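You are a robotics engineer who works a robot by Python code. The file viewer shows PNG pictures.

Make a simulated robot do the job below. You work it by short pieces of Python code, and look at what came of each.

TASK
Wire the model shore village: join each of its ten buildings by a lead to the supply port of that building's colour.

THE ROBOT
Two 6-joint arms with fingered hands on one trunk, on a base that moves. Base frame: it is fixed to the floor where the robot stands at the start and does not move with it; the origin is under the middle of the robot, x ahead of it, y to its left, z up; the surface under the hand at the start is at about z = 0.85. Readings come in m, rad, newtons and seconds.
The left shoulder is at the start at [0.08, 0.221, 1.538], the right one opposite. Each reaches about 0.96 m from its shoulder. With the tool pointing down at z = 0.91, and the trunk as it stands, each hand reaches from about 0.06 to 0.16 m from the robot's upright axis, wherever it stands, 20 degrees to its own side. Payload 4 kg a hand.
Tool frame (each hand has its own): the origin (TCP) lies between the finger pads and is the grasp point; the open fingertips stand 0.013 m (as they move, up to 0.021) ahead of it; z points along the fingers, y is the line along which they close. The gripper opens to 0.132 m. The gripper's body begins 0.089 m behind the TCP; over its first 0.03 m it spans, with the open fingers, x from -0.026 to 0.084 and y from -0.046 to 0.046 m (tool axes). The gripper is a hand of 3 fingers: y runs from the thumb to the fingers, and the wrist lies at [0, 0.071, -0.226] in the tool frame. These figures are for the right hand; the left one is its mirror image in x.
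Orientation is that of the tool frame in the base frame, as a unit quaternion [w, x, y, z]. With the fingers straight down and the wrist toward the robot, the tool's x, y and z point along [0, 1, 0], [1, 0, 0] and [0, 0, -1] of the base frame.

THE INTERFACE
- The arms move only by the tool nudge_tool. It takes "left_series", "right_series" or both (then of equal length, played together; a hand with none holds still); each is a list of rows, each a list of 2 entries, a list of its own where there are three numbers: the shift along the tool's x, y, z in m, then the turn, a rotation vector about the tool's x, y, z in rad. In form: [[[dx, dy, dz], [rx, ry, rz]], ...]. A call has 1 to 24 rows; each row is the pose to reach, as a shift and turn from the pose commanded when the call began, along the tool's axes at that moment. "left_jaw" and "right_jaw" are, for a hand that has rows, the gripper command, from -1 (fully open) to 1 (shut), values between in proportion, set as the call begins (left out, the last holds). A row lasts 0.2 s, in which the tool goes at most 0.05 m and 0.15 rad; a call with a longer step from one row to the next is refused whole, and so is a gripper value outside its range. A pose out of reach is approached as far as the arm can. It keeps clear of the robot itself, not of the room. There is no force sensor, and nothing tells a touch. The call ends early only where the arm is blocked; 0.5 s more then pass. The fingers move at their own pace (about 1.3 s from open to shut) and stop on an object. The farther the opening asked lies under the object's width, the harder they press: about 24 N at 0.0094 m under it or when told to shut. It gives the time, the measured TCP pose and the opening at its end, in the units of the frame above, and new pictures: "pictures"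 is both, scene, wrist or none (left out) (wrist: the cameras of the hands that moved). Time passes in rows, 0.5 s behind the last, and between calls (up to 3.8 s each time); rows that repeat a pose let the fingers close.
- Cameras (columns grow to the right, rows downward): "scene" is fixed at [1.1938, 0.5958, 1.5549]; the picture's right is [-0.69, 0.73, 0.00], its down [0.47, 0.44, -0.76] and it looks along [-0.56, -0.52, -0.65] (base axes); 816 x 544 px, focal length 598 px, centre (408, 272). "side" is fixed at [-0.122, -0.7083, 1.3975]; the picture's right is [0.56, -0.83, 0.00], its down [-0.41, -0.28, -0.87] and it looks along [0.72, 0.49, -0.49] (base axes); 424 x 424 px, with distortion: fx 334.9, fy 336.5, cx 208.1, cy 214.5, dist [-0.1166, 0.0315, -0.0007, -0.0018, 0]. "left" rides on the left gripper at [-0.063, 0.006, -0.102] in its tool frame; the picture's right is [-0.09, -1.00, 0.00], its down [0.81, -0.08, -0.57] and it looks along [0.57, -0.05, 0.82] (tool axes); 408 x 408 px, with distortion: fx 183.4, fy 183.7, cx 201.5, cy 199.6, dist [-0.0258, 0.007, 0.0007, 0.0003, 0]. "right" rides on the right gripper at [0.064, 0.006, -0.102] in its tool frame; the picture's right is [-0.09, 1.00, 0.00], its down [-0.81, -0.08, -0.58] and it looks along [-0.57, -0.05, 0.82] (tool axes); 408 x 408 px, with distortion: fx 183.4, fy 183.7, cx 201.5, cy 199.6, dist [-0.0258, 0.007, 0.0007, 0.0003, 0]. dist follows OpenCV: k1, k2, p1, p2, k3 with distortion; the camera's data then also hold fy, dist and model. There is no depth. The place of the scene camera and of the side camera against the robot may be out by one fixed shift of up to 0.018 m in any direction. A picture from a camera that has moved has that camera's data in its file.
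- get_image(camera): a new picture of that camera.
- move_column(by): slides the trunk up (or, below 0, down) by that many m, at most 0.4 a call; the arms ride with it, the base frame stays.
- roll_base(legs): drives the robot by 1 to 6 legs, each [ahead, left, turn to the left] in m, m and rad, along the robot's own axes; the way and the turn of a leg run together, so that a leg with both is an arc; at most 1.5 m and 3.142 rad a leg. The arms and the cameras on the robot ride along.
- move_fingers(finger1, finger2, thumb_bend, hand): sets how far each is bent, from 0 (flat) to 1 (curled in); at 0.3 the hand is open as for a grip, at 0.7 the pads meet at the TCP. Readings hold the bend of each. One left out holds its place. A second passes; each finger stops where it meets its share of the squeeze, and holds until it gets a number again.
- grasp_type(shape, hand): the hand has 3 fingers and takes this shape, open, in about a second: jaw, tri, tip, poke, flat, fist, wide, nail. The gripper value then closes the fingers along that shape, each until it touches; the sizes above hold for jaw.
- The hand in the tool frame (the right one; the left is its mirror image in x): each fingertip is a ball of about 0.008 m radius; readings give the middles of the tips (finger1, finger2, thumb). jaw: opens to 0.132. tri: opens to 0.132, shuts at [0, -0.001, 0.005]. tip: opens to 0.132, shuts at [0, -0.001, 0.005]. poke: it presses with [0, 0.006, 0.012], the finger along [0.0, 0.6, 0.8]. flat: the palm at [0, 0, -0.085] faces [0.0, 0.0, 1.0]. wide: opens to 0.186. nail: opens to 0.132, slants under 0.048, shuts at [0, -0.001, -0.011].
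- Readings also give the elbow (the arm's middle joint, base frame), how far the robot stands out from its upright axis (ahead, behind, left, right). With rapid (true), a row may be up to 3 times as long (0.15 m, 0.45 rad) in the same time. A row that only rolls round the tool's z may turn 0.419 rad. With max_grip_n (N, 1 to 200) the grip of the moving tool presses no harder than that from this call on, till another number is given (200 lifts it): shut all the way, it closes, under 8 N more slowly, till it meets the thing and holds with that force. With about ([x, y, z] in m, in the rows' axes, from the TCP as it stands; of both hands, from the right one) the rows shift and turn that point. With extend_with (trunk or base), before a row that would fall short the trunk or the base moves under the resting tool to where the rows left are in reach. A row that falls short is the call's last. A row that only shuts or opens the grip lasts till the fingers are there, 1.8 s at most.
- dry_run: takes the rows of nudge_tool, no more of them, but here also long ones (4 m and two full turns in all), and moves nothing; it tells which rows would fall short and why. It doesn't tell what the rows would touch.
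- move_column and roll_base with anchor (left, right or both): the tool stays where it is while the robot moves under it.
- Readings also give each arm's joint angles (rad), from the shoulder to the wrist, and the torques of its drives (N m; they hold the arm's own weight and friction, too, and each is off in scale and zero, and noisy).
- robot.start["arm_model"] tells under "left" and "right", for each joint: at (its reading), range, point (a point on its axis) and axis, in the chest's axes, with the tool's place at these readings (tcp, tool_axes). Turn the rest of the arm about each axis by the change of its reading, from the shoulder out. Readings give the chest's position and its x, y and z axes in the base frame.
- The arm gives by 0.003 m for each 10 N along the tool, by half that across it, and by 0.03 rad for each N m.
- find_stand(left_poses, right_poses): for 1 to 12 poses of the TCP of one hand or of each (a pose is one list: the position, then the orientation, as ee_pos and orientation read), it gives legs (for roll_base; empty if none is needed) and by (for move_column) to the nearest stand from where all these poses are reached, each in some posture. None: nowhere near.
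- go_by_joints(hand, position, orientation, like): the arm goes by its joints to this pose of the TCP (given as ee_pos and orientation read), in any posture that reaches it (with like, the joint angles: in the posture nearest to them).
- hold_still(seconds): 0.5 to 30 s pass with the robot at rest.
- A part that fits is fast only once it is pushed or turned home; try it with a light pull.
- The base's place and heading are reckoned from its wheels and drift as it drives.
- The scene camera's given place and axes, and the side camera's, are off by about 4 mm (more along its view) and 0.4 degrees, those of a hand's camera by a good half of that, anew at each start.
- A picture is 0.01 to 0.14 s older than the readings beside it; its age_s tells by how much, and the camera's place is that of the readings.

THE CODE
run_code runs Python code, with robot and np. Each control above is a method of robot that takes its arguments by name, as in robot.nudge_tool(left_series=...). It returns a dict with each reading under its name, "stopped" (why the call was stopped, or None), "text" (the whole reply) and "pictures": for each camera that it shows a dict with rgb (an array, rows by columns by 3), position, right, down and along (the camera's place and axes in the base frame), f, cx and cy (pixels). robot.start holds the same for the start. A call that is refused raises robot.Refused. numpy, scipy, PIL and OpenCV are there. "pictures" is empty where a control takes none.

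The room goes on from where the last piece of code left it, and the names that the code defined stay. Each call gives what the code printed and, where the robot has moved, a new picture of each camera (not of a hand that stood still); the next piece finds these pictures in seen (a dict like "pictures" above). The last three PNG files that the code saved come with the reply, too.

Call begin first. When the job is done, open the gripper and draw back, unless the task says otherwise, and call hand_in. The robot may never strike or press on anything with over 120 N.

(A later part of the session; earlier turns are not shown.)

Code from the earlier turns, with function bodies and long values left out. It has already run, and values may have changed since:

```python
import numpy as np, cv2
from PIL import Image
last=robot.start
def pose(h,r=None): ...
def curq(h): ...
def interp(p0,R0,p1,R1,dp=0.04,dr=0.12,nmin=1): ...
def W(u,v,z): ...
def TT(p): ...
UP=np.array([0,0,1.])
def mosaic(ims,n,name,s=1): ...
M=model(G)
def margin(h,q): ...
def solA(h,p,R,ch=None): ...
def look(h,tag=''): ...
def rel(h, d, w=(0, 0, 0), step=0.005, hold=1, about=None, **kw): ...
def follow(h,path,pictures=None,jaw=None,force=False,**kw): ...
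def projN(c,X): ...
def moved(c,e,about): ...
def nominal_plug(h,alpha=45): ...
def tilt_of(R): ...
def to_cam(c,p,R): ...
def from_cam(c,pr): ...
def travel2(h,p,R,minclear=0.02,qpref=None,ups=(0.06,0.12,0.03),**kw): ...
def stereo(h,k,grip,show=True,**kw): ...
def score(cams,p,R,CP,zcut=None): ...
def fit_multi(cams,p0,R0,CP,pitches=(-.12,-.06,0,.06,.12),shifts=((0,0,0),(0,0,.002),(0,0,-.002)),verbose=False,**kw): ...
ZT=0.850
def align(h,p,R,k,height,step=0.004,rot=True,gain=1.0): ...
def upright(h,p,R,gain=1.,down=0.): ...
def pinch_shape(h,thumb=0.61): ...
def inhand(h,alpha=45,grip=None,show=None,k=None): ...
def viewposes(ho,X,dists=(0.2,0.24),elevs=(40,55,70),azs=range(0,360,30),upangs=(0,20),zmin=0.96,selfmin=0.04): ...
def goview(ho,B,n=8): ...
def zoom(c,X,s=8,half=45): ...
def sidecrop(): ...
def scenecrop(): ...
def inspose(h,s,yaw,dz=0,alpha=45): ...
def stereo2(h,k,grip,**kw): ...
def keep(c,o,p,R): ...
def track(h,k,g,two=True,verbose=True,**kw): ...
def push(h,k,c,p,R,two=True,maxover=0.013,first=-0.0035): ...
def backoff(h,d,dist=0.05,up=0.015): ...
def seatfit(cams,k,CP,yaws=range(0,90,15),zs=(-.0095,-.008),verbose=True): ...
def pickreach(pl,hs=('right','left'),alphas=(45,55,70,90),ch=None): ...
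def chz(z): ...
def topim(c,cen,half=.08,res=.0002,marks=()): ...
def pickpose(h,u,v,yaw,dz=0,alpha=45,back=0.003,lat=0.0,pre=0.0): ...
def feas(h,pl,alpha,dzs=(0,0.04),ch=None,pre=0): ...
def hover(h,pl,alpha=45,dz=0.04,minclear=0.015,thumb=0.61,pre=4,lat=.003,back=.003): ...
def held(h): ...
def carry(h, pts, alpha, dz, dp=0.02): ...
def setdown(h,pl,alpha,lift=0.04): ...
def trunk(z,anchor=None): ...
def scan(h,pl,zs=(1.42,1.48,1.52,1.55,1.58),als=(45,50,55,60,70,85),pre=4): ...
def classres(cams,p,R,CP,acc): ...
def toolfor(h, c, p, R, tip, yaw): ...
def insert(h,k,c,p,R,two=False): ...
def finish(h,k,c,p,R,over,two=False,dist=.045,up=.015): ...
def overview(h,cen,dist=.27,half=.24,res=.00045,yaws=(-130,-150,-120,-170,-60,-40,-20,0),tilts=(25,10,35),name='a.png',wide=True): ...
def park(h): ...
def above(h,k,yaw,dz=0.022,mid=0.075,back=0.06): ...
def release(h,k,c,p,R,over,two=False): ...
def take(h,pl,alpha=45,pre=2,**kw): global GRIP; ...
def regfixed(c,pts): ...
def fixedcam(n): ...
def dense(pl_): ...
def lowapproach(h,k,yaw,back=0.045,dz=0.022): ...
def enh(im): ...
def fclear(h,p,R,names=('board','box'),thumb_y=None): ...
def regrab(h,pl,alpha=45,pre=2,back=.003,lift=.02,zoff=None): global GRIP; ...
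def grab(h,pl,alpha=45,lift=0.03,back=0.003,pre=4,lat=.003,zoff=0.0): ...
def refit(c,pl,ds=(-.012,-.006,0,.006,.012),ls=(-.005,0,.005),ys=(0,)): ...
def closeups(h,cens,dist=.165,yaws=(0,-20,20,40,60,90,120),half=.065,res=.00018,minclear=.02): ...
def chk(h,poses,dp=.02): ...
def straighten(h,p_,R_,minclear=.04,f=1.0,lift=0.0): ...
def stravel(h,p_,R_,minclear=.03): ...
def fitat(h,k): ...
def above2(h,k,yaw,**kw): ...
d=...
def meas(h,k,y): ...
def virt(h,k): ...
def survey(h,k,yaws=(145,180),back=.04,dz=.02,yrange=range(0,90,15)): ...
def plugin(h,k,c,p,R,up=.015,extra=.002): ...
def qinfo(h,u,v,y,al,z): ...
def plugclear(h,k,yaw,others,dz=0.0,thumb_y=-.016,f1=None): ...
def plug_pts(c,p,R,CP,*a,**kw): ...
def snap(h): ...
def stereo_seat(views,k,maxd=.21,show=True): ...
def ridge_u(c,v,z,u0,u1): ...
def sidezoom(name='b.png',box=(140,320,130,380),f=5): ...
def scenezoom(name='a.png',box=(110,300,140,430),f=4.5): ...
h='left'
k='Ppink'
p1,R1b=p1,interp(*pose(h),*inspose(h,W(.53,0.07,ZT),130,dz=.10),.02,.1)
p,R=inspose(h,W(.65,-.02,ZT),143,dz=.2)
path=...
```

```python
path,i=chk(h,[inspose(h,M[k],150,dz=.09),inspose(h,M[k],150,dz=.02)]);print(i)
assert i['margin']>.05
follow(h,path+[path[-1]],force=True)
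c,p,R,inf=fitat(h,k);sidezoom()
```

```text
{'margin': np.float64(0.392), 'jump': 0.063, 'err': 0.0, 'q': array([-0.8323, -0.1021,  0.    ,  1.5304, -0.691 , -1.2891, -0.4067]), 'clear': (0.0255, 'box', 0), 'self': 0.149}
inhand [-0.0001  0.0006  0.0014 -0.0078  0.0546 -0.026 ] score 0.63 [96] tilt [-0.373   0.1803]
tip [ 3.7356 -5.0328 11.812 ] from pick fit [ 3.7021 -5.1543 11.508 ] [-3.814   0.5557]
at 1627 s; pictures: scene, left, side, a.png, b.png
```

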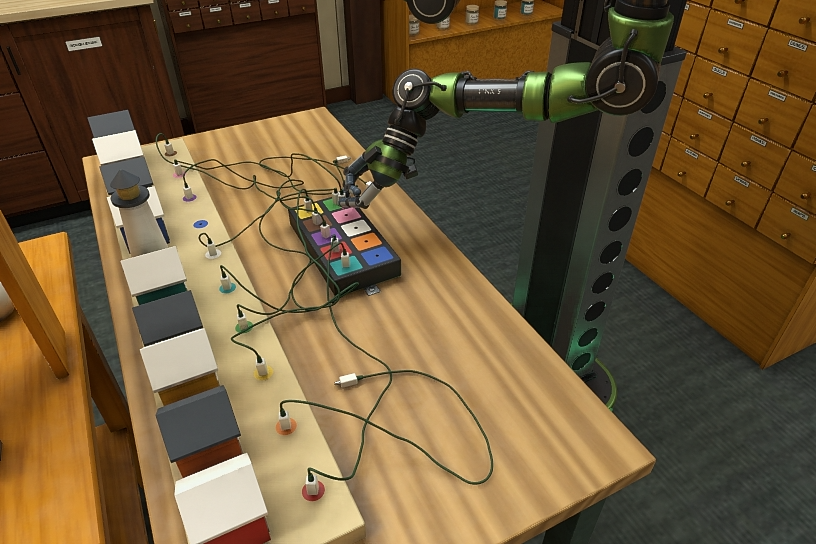

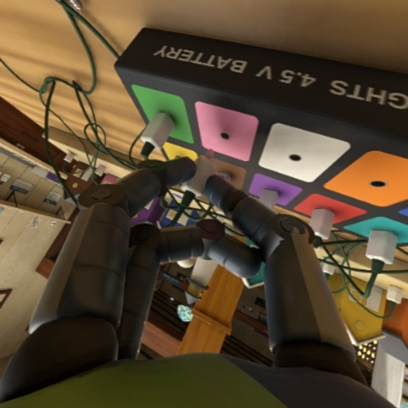

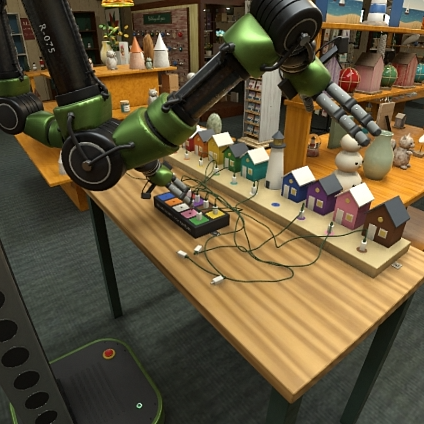

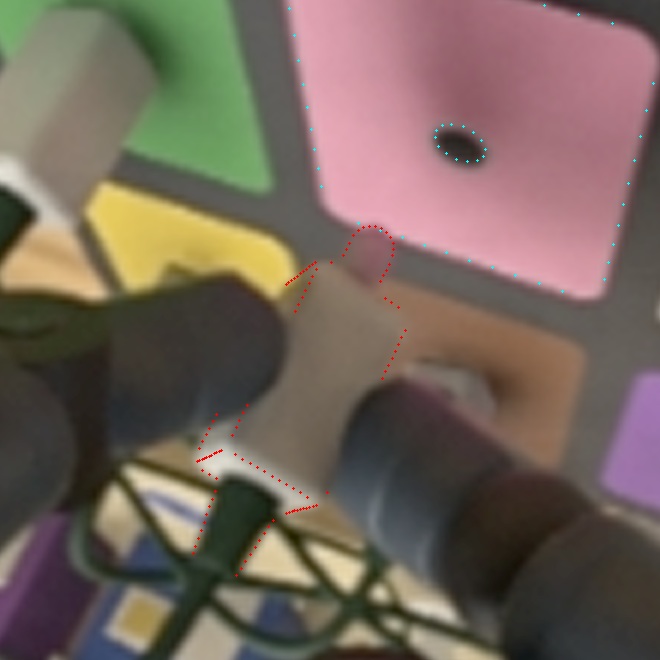

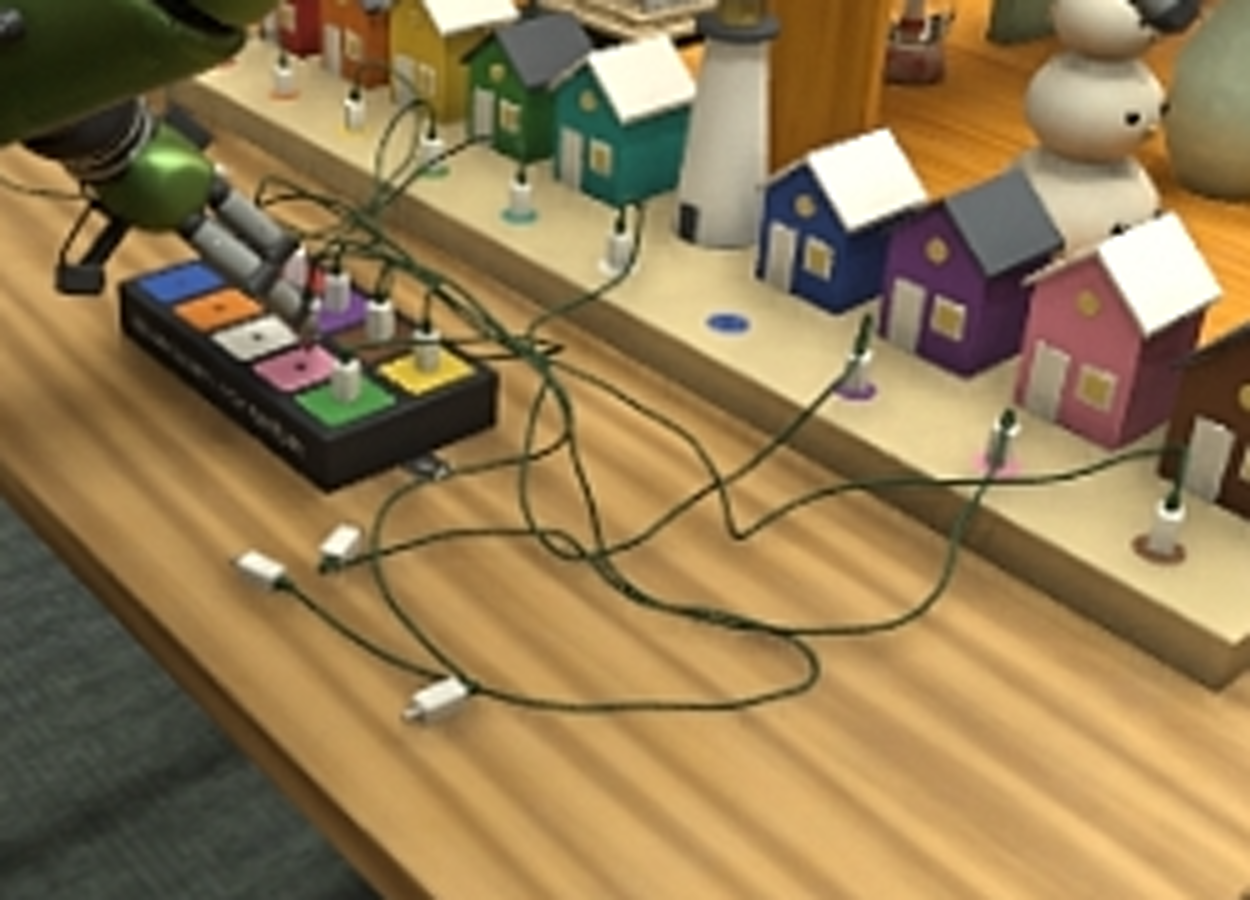

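```python
cR,f=overview('right',(0.68,-0.26),dist=.23,half=.15,res=.0003,yaws=(0,-20,20,40))
Image.fromarray(cv2.resize(cR['rgb'],None,fx=2.5,fy=2.5,interpolation=cv2.INTER_CUBIC)).save('b.png')
```

```text
[[  0.5875  -0.4733 130.9029]]
at 1630 s; pictures: scene, right, side, a.png, b.png
```

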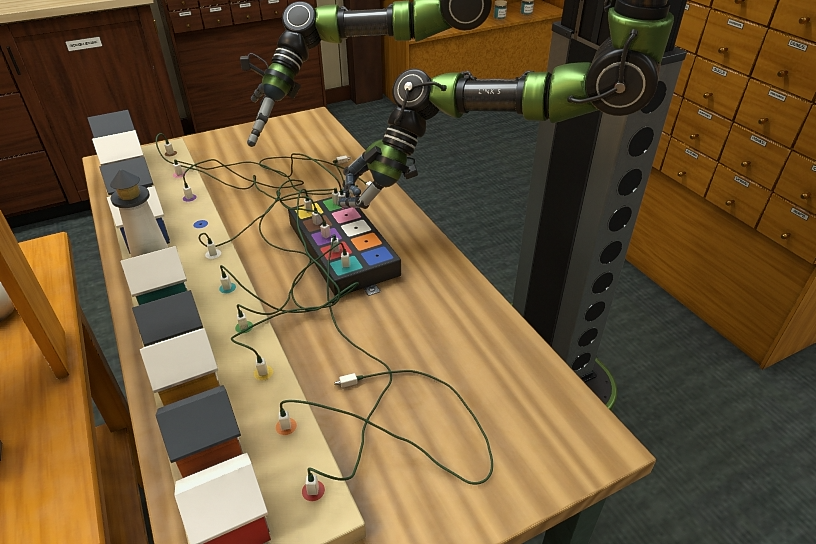

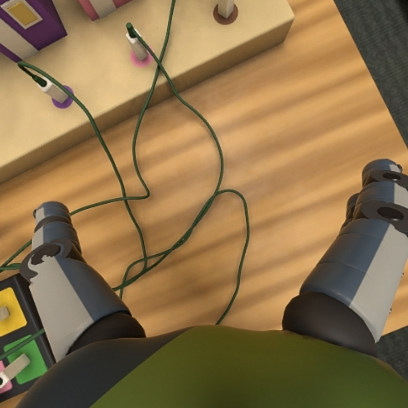

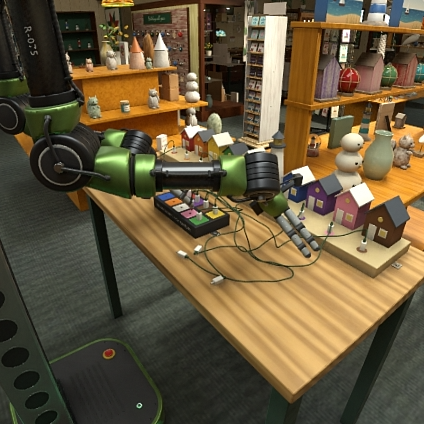

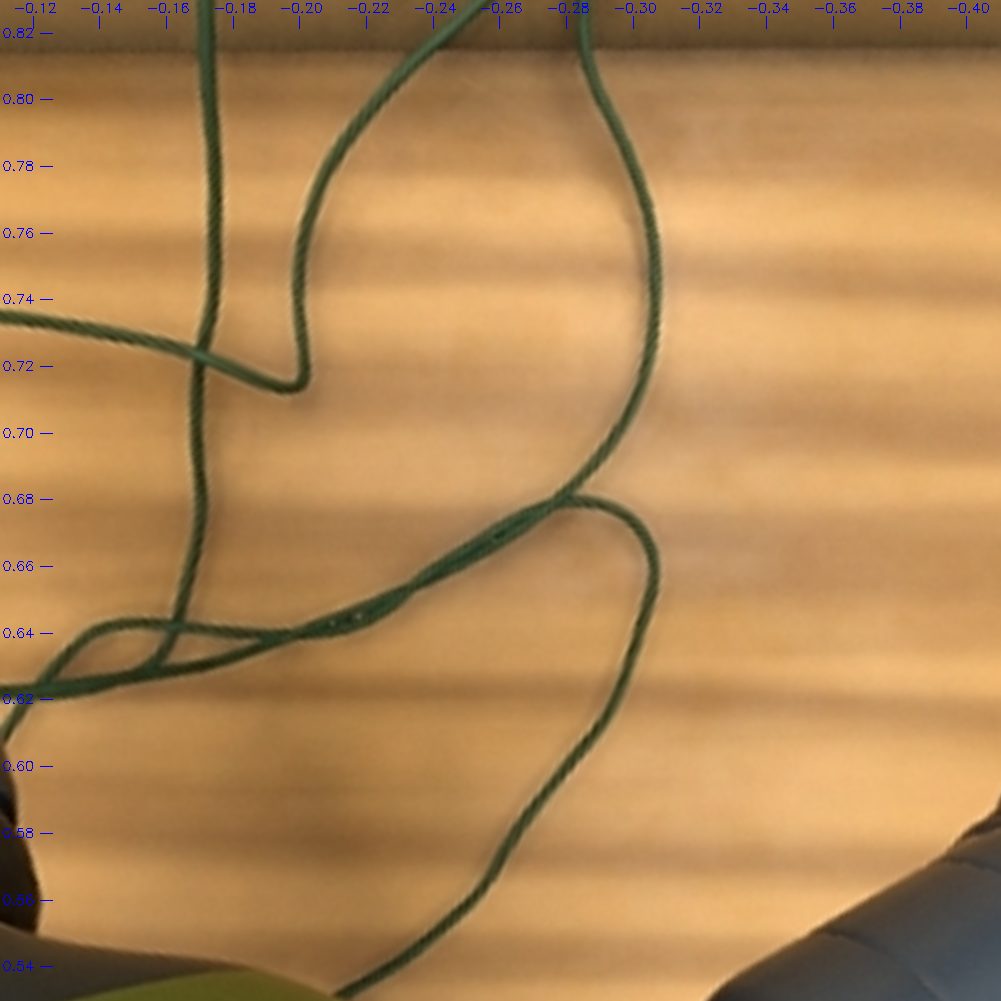

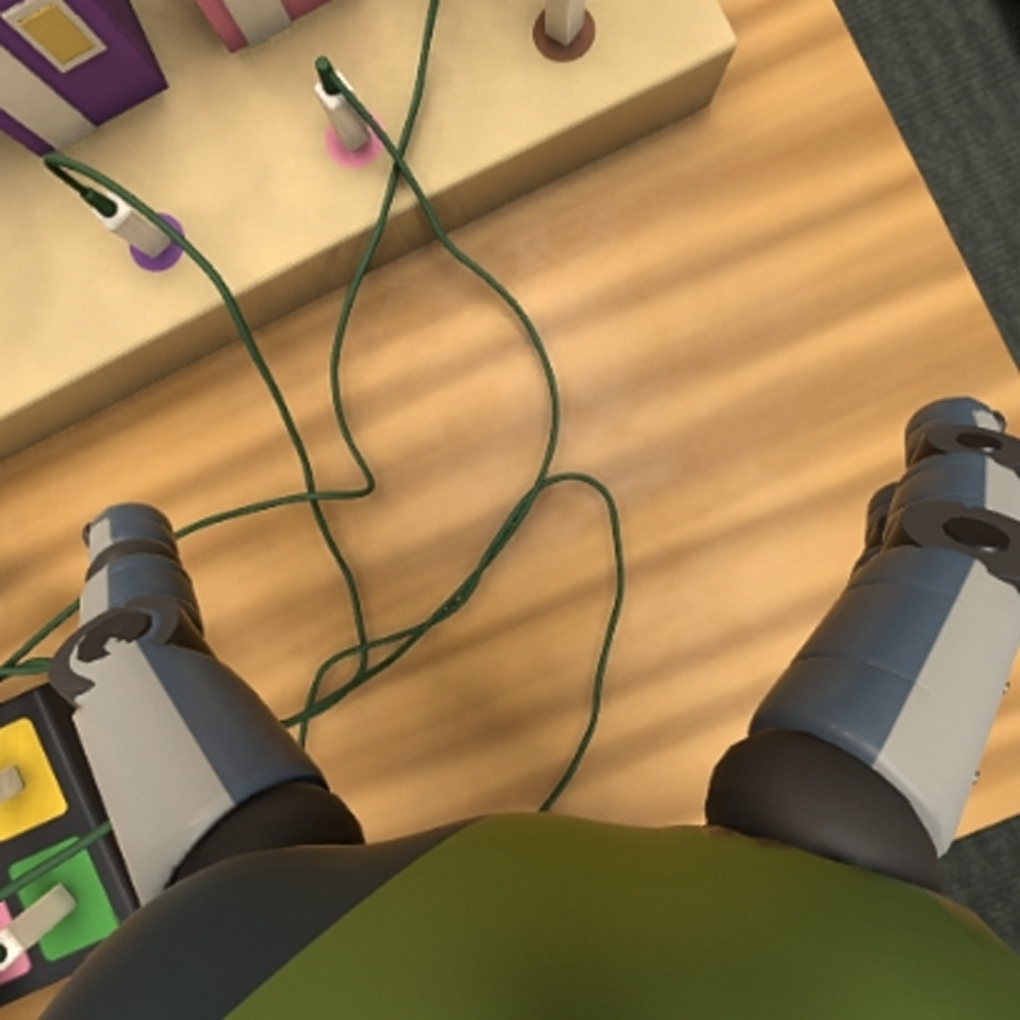

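```python
c,p,R,inf=fitat(h,k)
ok,c,p,R,over=plugin(h,k,c,p,R,up=.008);print(ok,over)
```

```text
inhand [-0.0001  0.0006  0.0013 -0.0148  0.0508 -0.0231] score 0.64 [98] tilt [-0.6769  0.1736]
tip [ 3.7505 -4.9752 11.8192] from pick fit [ 3.7838 -5.0485 11.5316] [-3.8447  0.5635]
tip [ 0.03 -0.75  6.38] tilt [ 0.5 -0.4] dx [-0.   0.   0.  -0.1  0.5 -0.1] rms 0.27 tq [ 6.99  6.93 -0.62  0.18]
tip [0.45 0.33 2.19] tilt [ 1.  -0.3] dx [ 0.1 -0.1 -0.   0.5  0.4 -0.3] rms 0.25 tq [ 7.74  6.47 -0.59  0.3 ]
tip [ 1.3  -0.21 -1.69] tilt [ 4.4 -0.3] dx [-0.5  0.4 -0.1 -0.3  2.8 -1.8] rms 0.23 tq [ 6.89  5.28 -0.21  0.09]
tip [ 1.32 -0.16 -3.48] tilt [3.6 1.5] dx [-0.5  0.4 -0.1  0.2 -1.6 -1.1] rms 0.23 tq [ 6.56  4.59 -0.14  0.17]
tip [ 1.21 -0.06 -4.71] tilt [2.5 2.5] dx [-0.7  0.7 -0.1 -0.9 -1.5 -0.4] rms 0.22 tq [ 5.34  3.34 -0.02 -0.17]
tip [ 1.4  -0.21 -5.57] tilt [2.1 2.8] dx [-0.8  0.8 -0.1 -0.5 -0.6 -0.1] rms 0.27 tq [ 3.9   1.9   0.09 -0.42]
tip [ 1.92 -0.03 -9.15] tilt [2.6 1.9] dx [ 0.   0.1 -0.1 -1.   0.9  0.5] rms 0.25 tq [ 4.29  2.5  -0.22 -0.37]
seated 6.4
tip [ 1.61 -0.04 -9.32] tilt [2.6 1.4] dx [-0.5  0.  -0.1 -0.3  0.1  0.4] rms 0.28 tq [ 4.14  1.26  0.09 -0.4 ]
Ppink tip [ 0.97  0.4  -9.43] tilt [0.2 1.6] score 0.86 [-9.4, -9.4, -9.4, -9.4]
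[0.5987 0.062  0.9097] f1 [0.5887 0.0381 0.9056] [-0.0124  0.0223  0.0062] [-1.55  7.52  6.43 -0.6   0.27  0.35]
Ppink tip [ 0.57  0.32 -9.24] tilt [ 0.6 -0. ] score 0.79 [-9.2, -9.3, -9.3, -9.4]
True 0.008175034049014802
at 1641 s; pictures: scene, left, side, a.png, b.png
```

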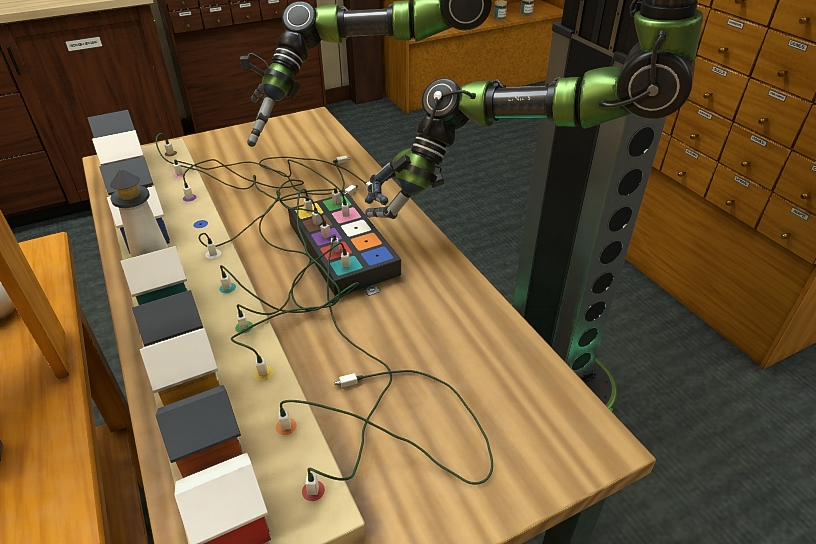

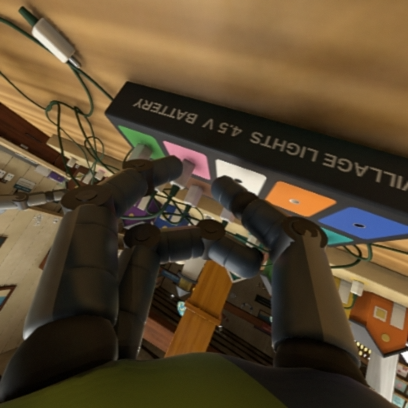

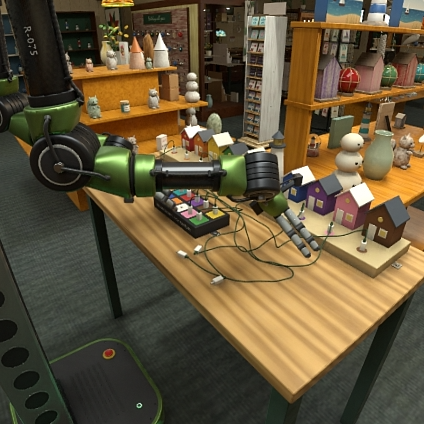

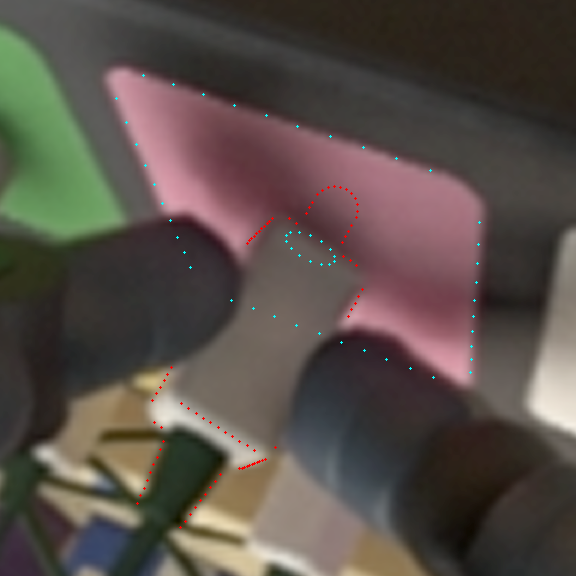

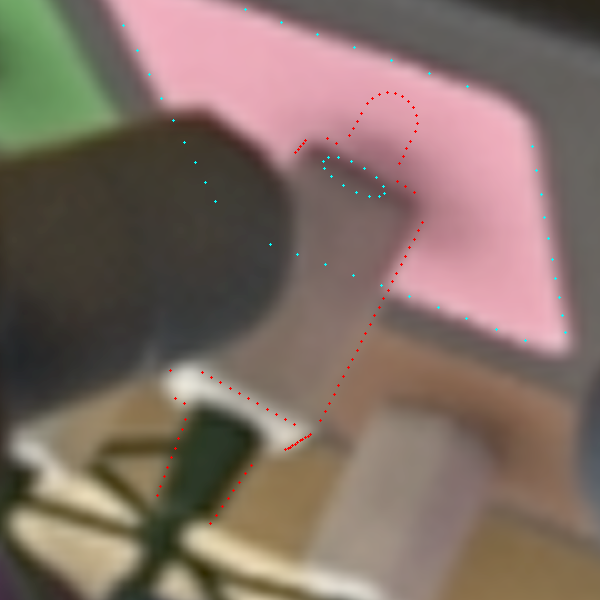

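```python
rel(h,UP*.06-d*.01,step=.02);park('left')
h='right'
cR,f=overview('right',(0.56,-0.17),dist=.25,half=.17,res=.00034,yaws=(-130,-150,-120,-100,-60,-40,-20,0,20,40))
print(TT(pose(h)[0]),curq(h))
```

```text
[[  0.5016  -0.2123 177.4054]
 [  0.5356  -0.0788  28.0014]
 [  0.4877  -0.0725 106.6437]]
[ 0.557  -0.1791  0.9777] [-0.087 -0.48   0.     1.965 -0.236 -0.606  2.618]
at 1652 s; pictures: scene, right, left, side, a.png
```

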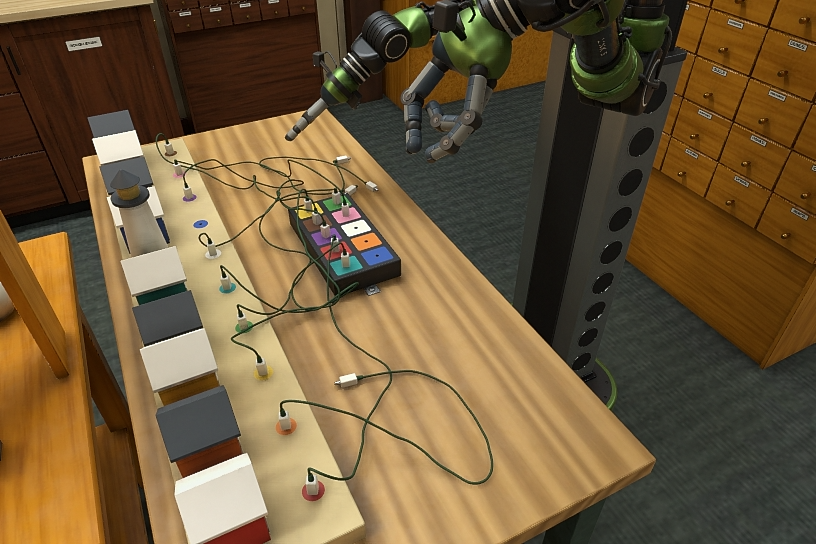

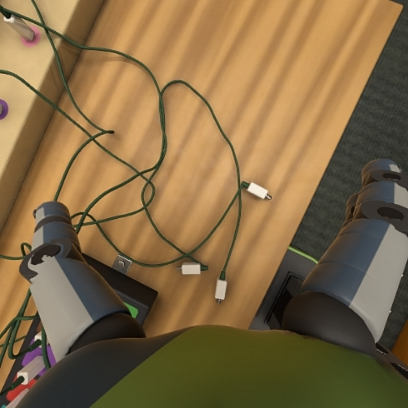

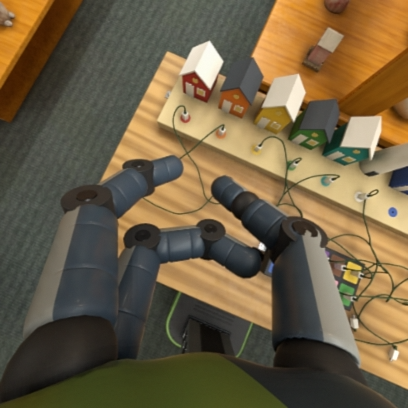

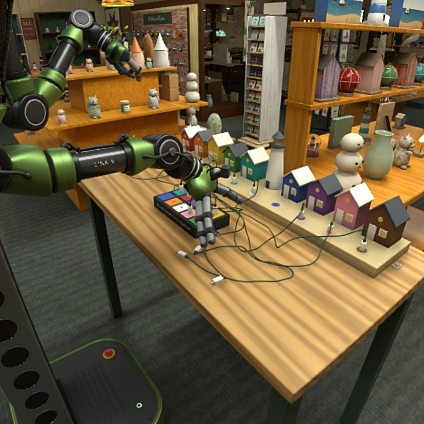

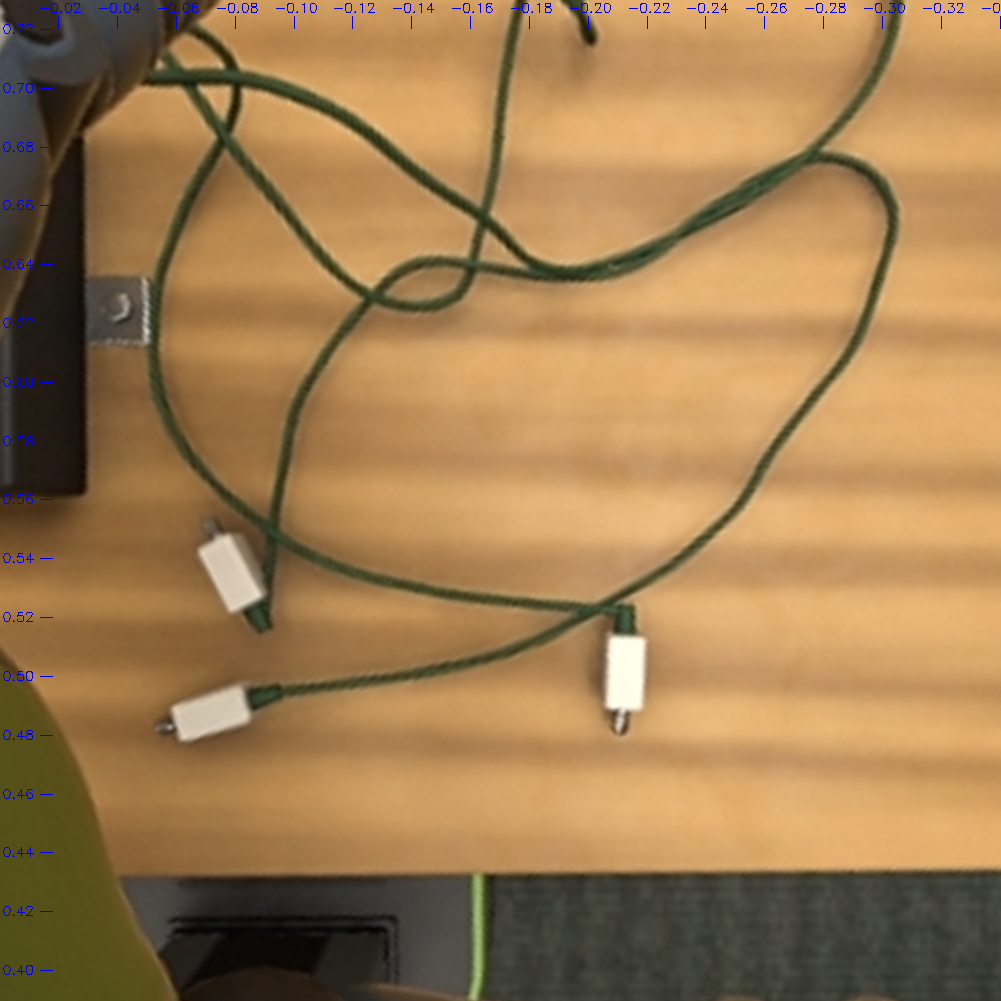

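```python
CU,ims=closeups(h,[(.66,-.245),(.635,-.16),(.545,-.105),(.52,-.2)],dist=.16,half=.05,res=.00016,yaws=(0,20,40,60,90,120,-20))
mosaic(ims,2,'a.png');print(len(CU))
```

```text
4
at 1661 s; pictures: scene, right, side, a.png
```

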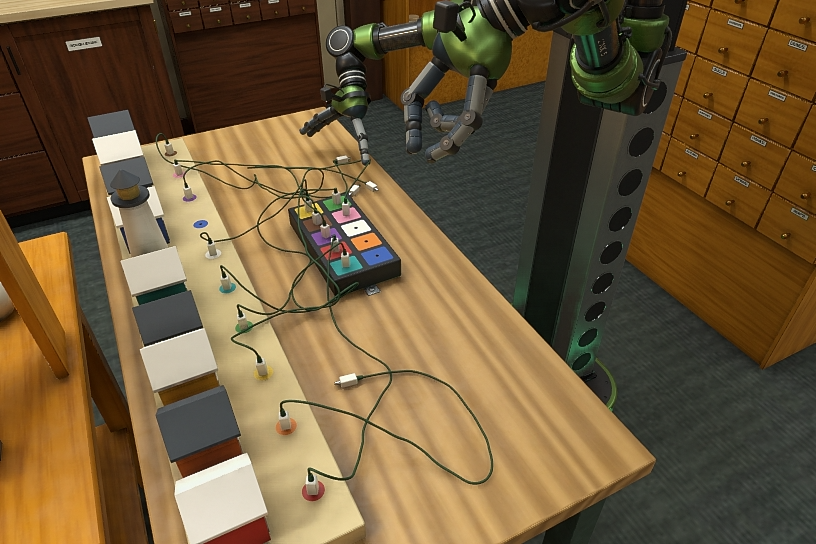

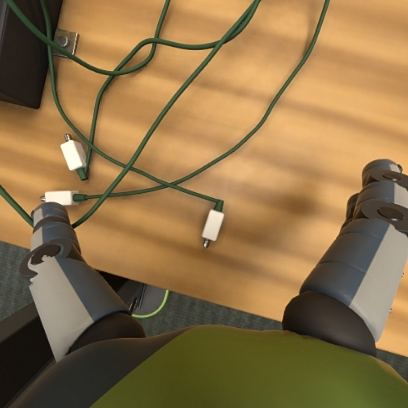

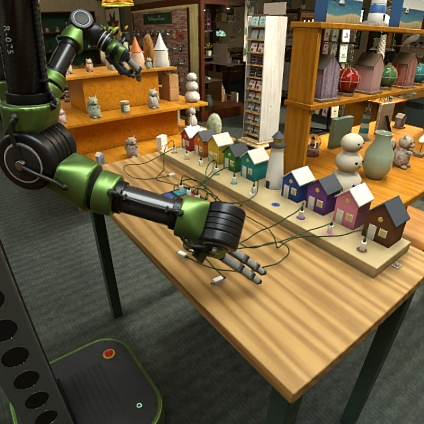

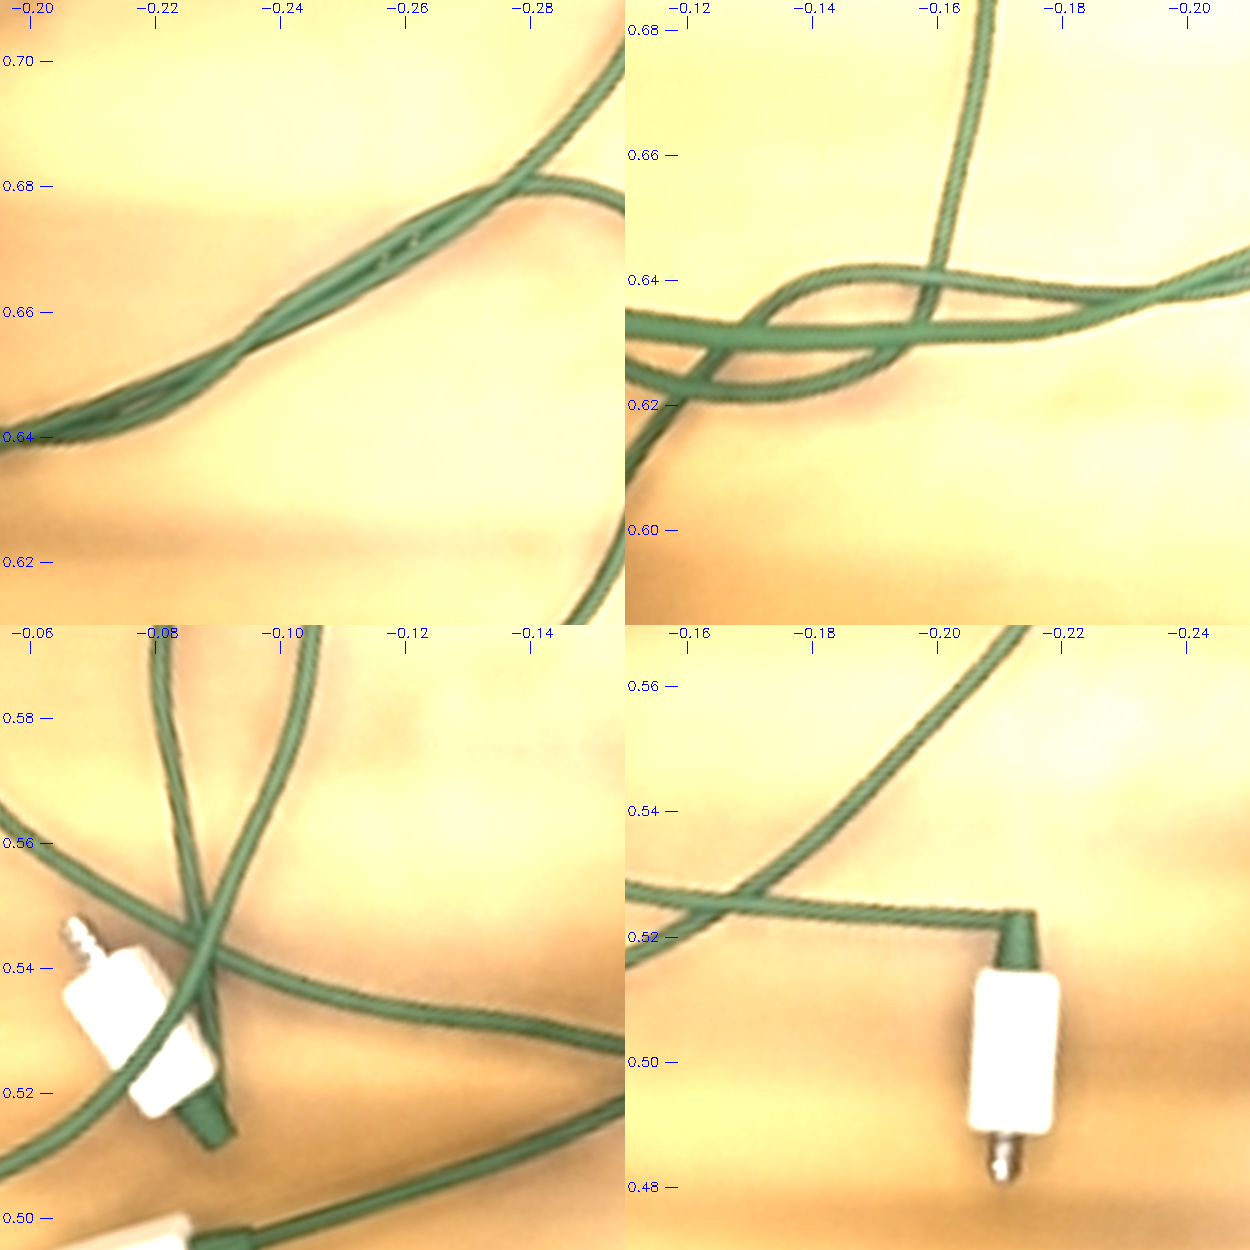

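```python
tp,tR=pose(h);print(TT(tp),[TT(tp+tR@np.array(t)).round(3) for t in last[h+'_fingertips']],TT(tR[:,2]))
scenezoom('a.png',box=(110,260,150,410),f=5);sidezoom()
c=look('left');Image.fromarray(cv2.resize(c['rgb'],None,fx=2.5,fy=2.5,interpolation=cv2.INTER_CUBIC)).save('c.png')
```

```text
[ 0.5278 -0.1982  0.8893] [array([ 0.564, -0.293,  0.906]), array([ 0.546, -0.3  ,  0.892]), array([ 0.486, -0.104,  0.902])] [ 0.5111  0.1831 -0.8398]
at 1661 s; pictures: a.png, b.png, c.png
```

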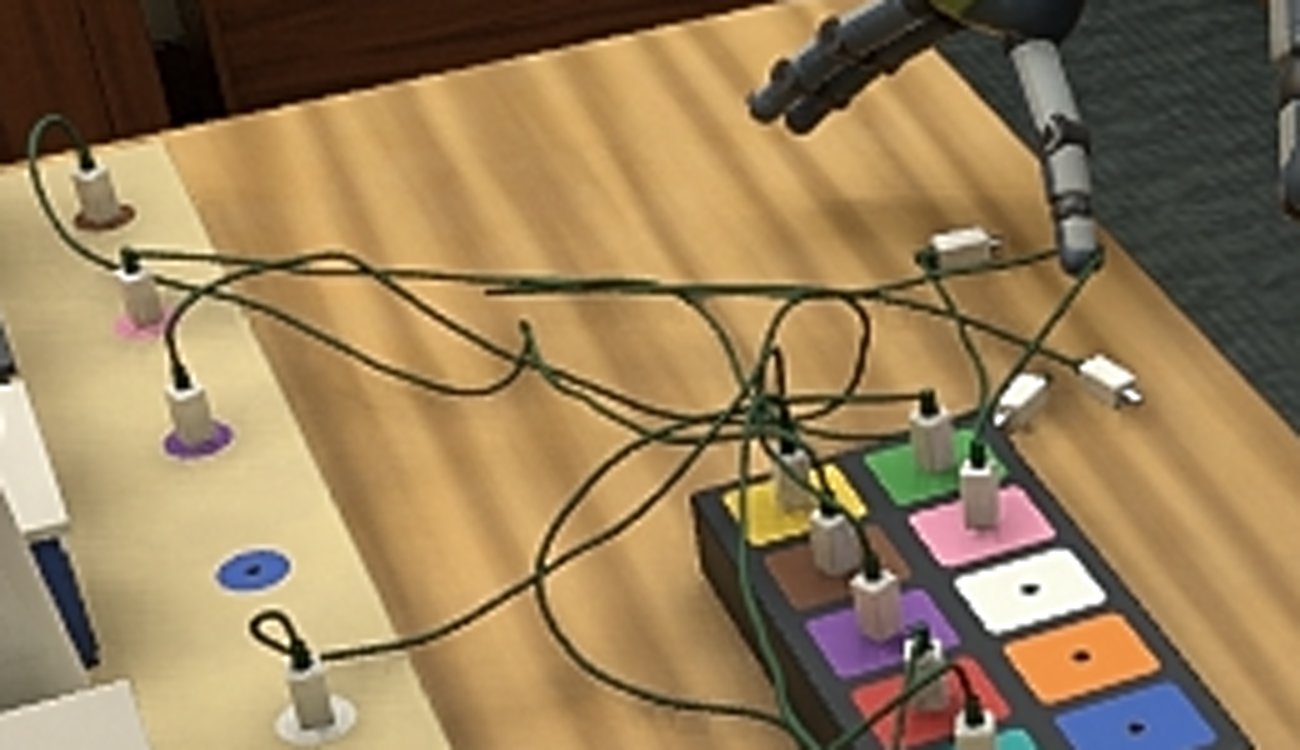

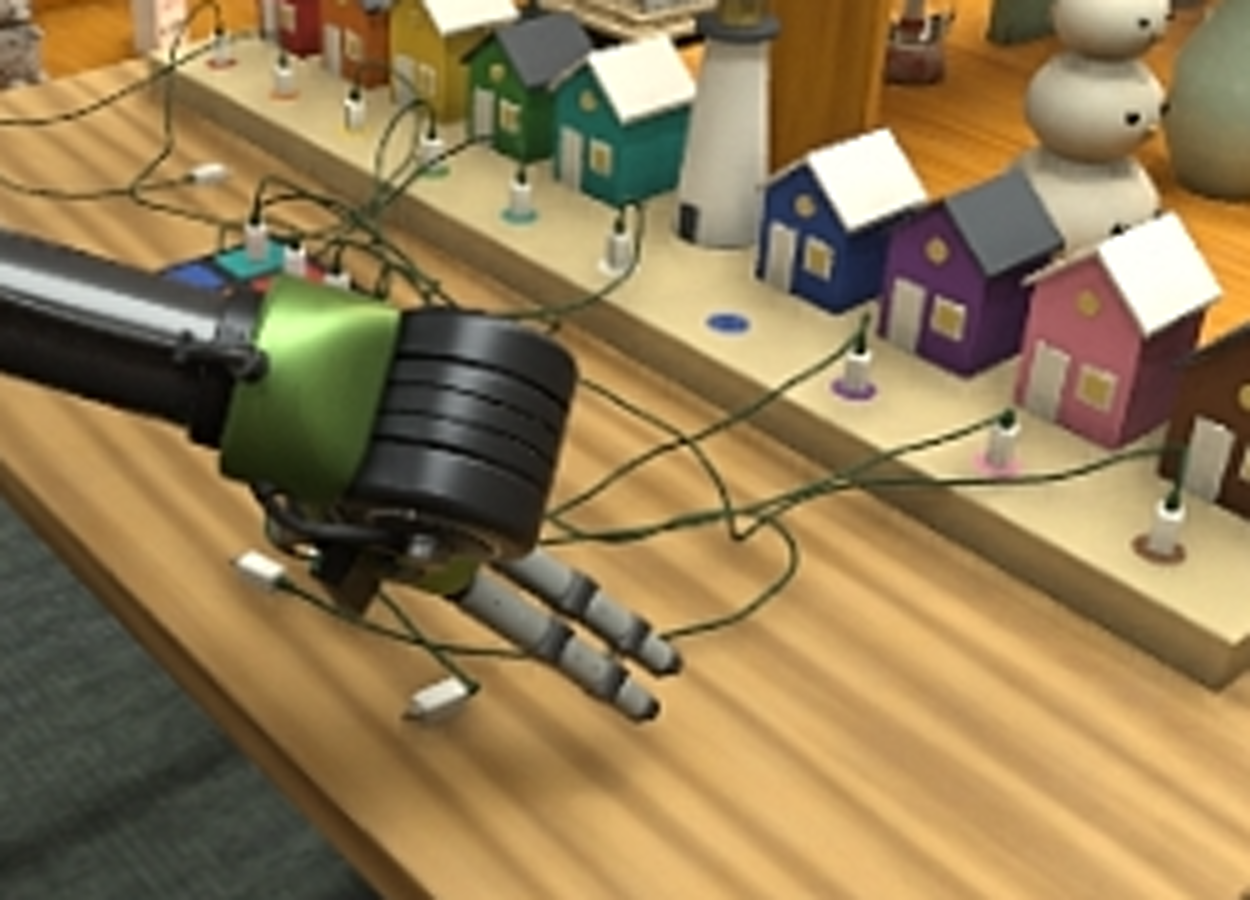

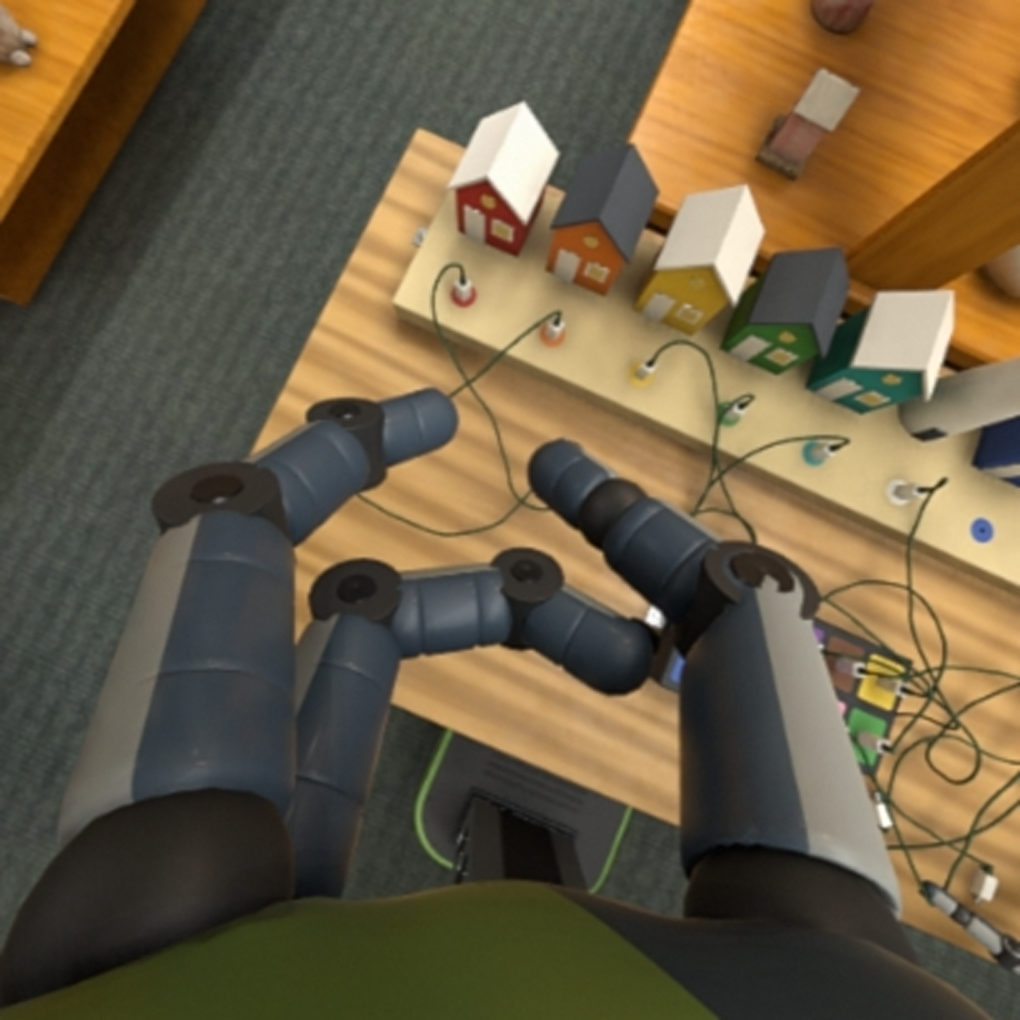

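```python
rel(h,W(.035,.005,.01),step=.012);rel(h,W(.005,0,.09),step=.02)
scenezoom('a.png',box=(110,260,150,410),f=5);sidezoom()
```

```text
at 1664 s; pictures: scene, right, side, a.png, b.png
```

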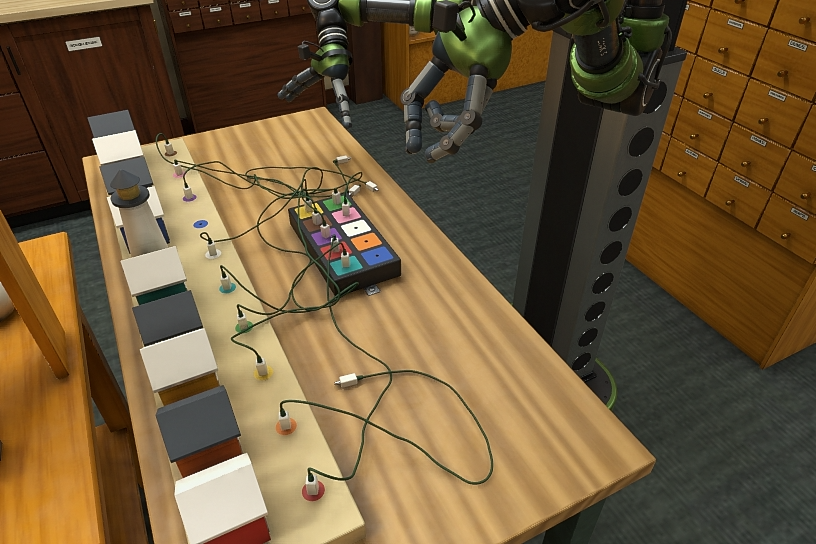

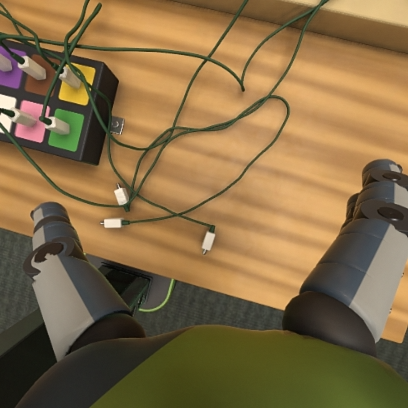

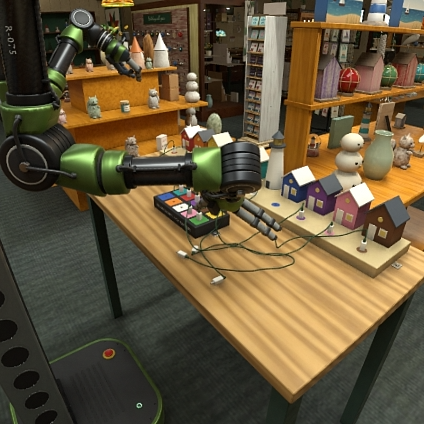

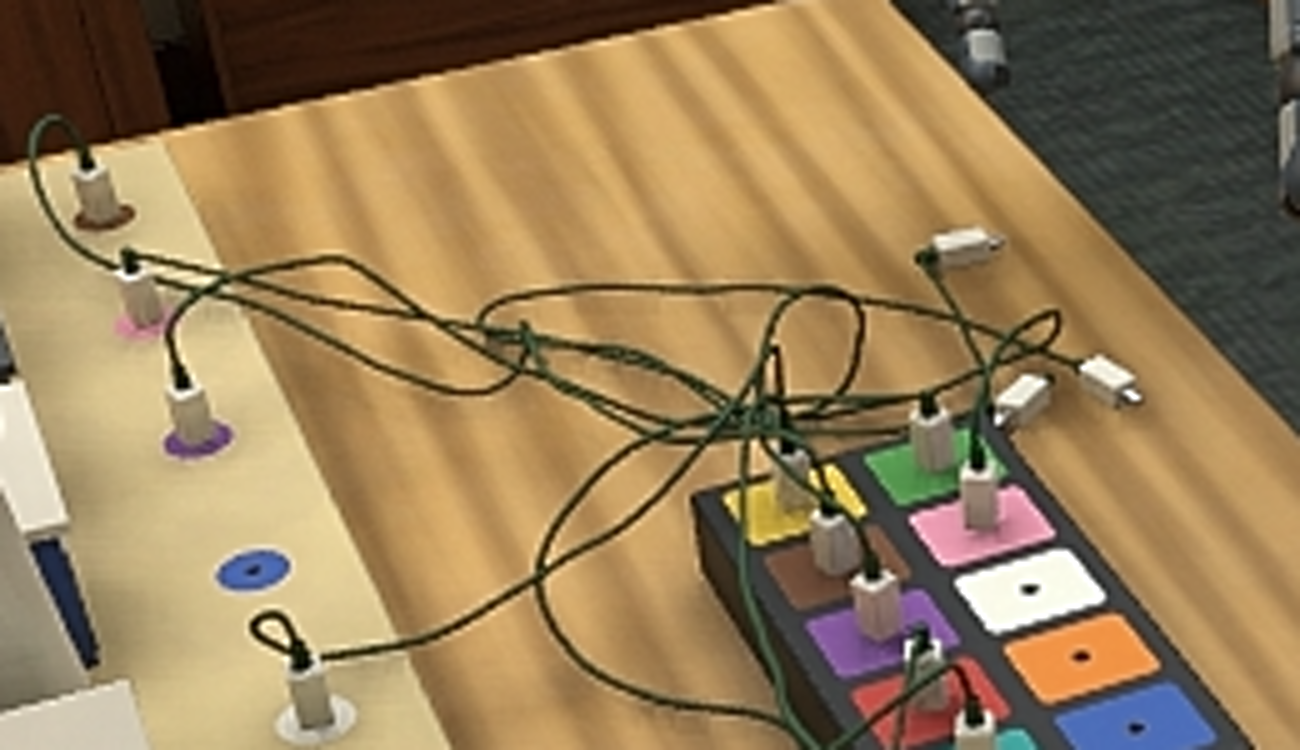

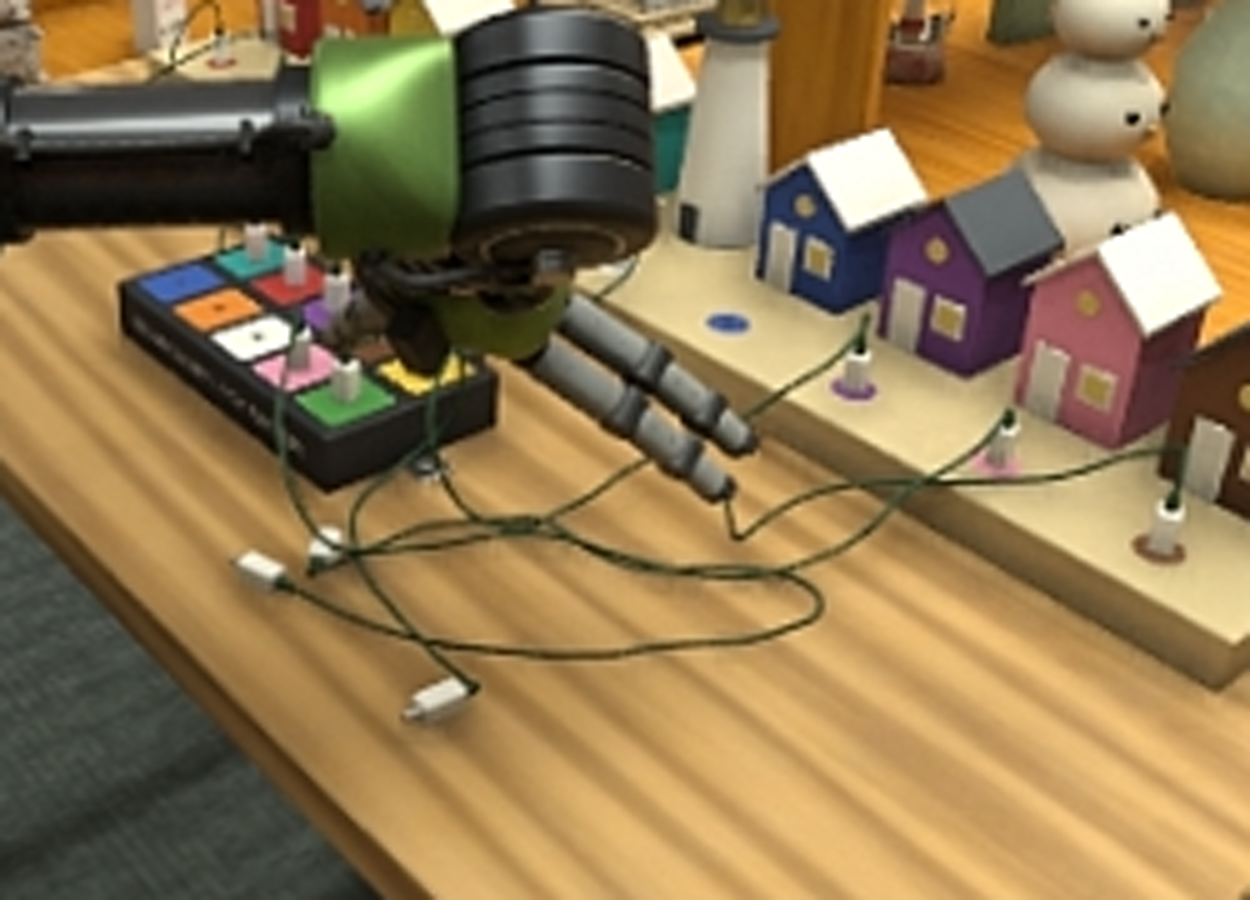

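```python
c0=look(h)
cR,f=overview('right',(0.62,-0.10),dist=.27,half=.19,res=.00032,yaws=(-60,-80,-40,-20,0),tilts=(35,25))
Image.fromarray(topim(c0,(.62,-.12),.19,.00032)).save('b.png')
```

```text
[[  0.5027  -0.2125 176.3926]
 [  0.5287  -0.0752  35.6632]
 [  0.4892  -0.0725 106.4321]]
at 1666 s; pictures: scene, right, side, a.png, b.png
```

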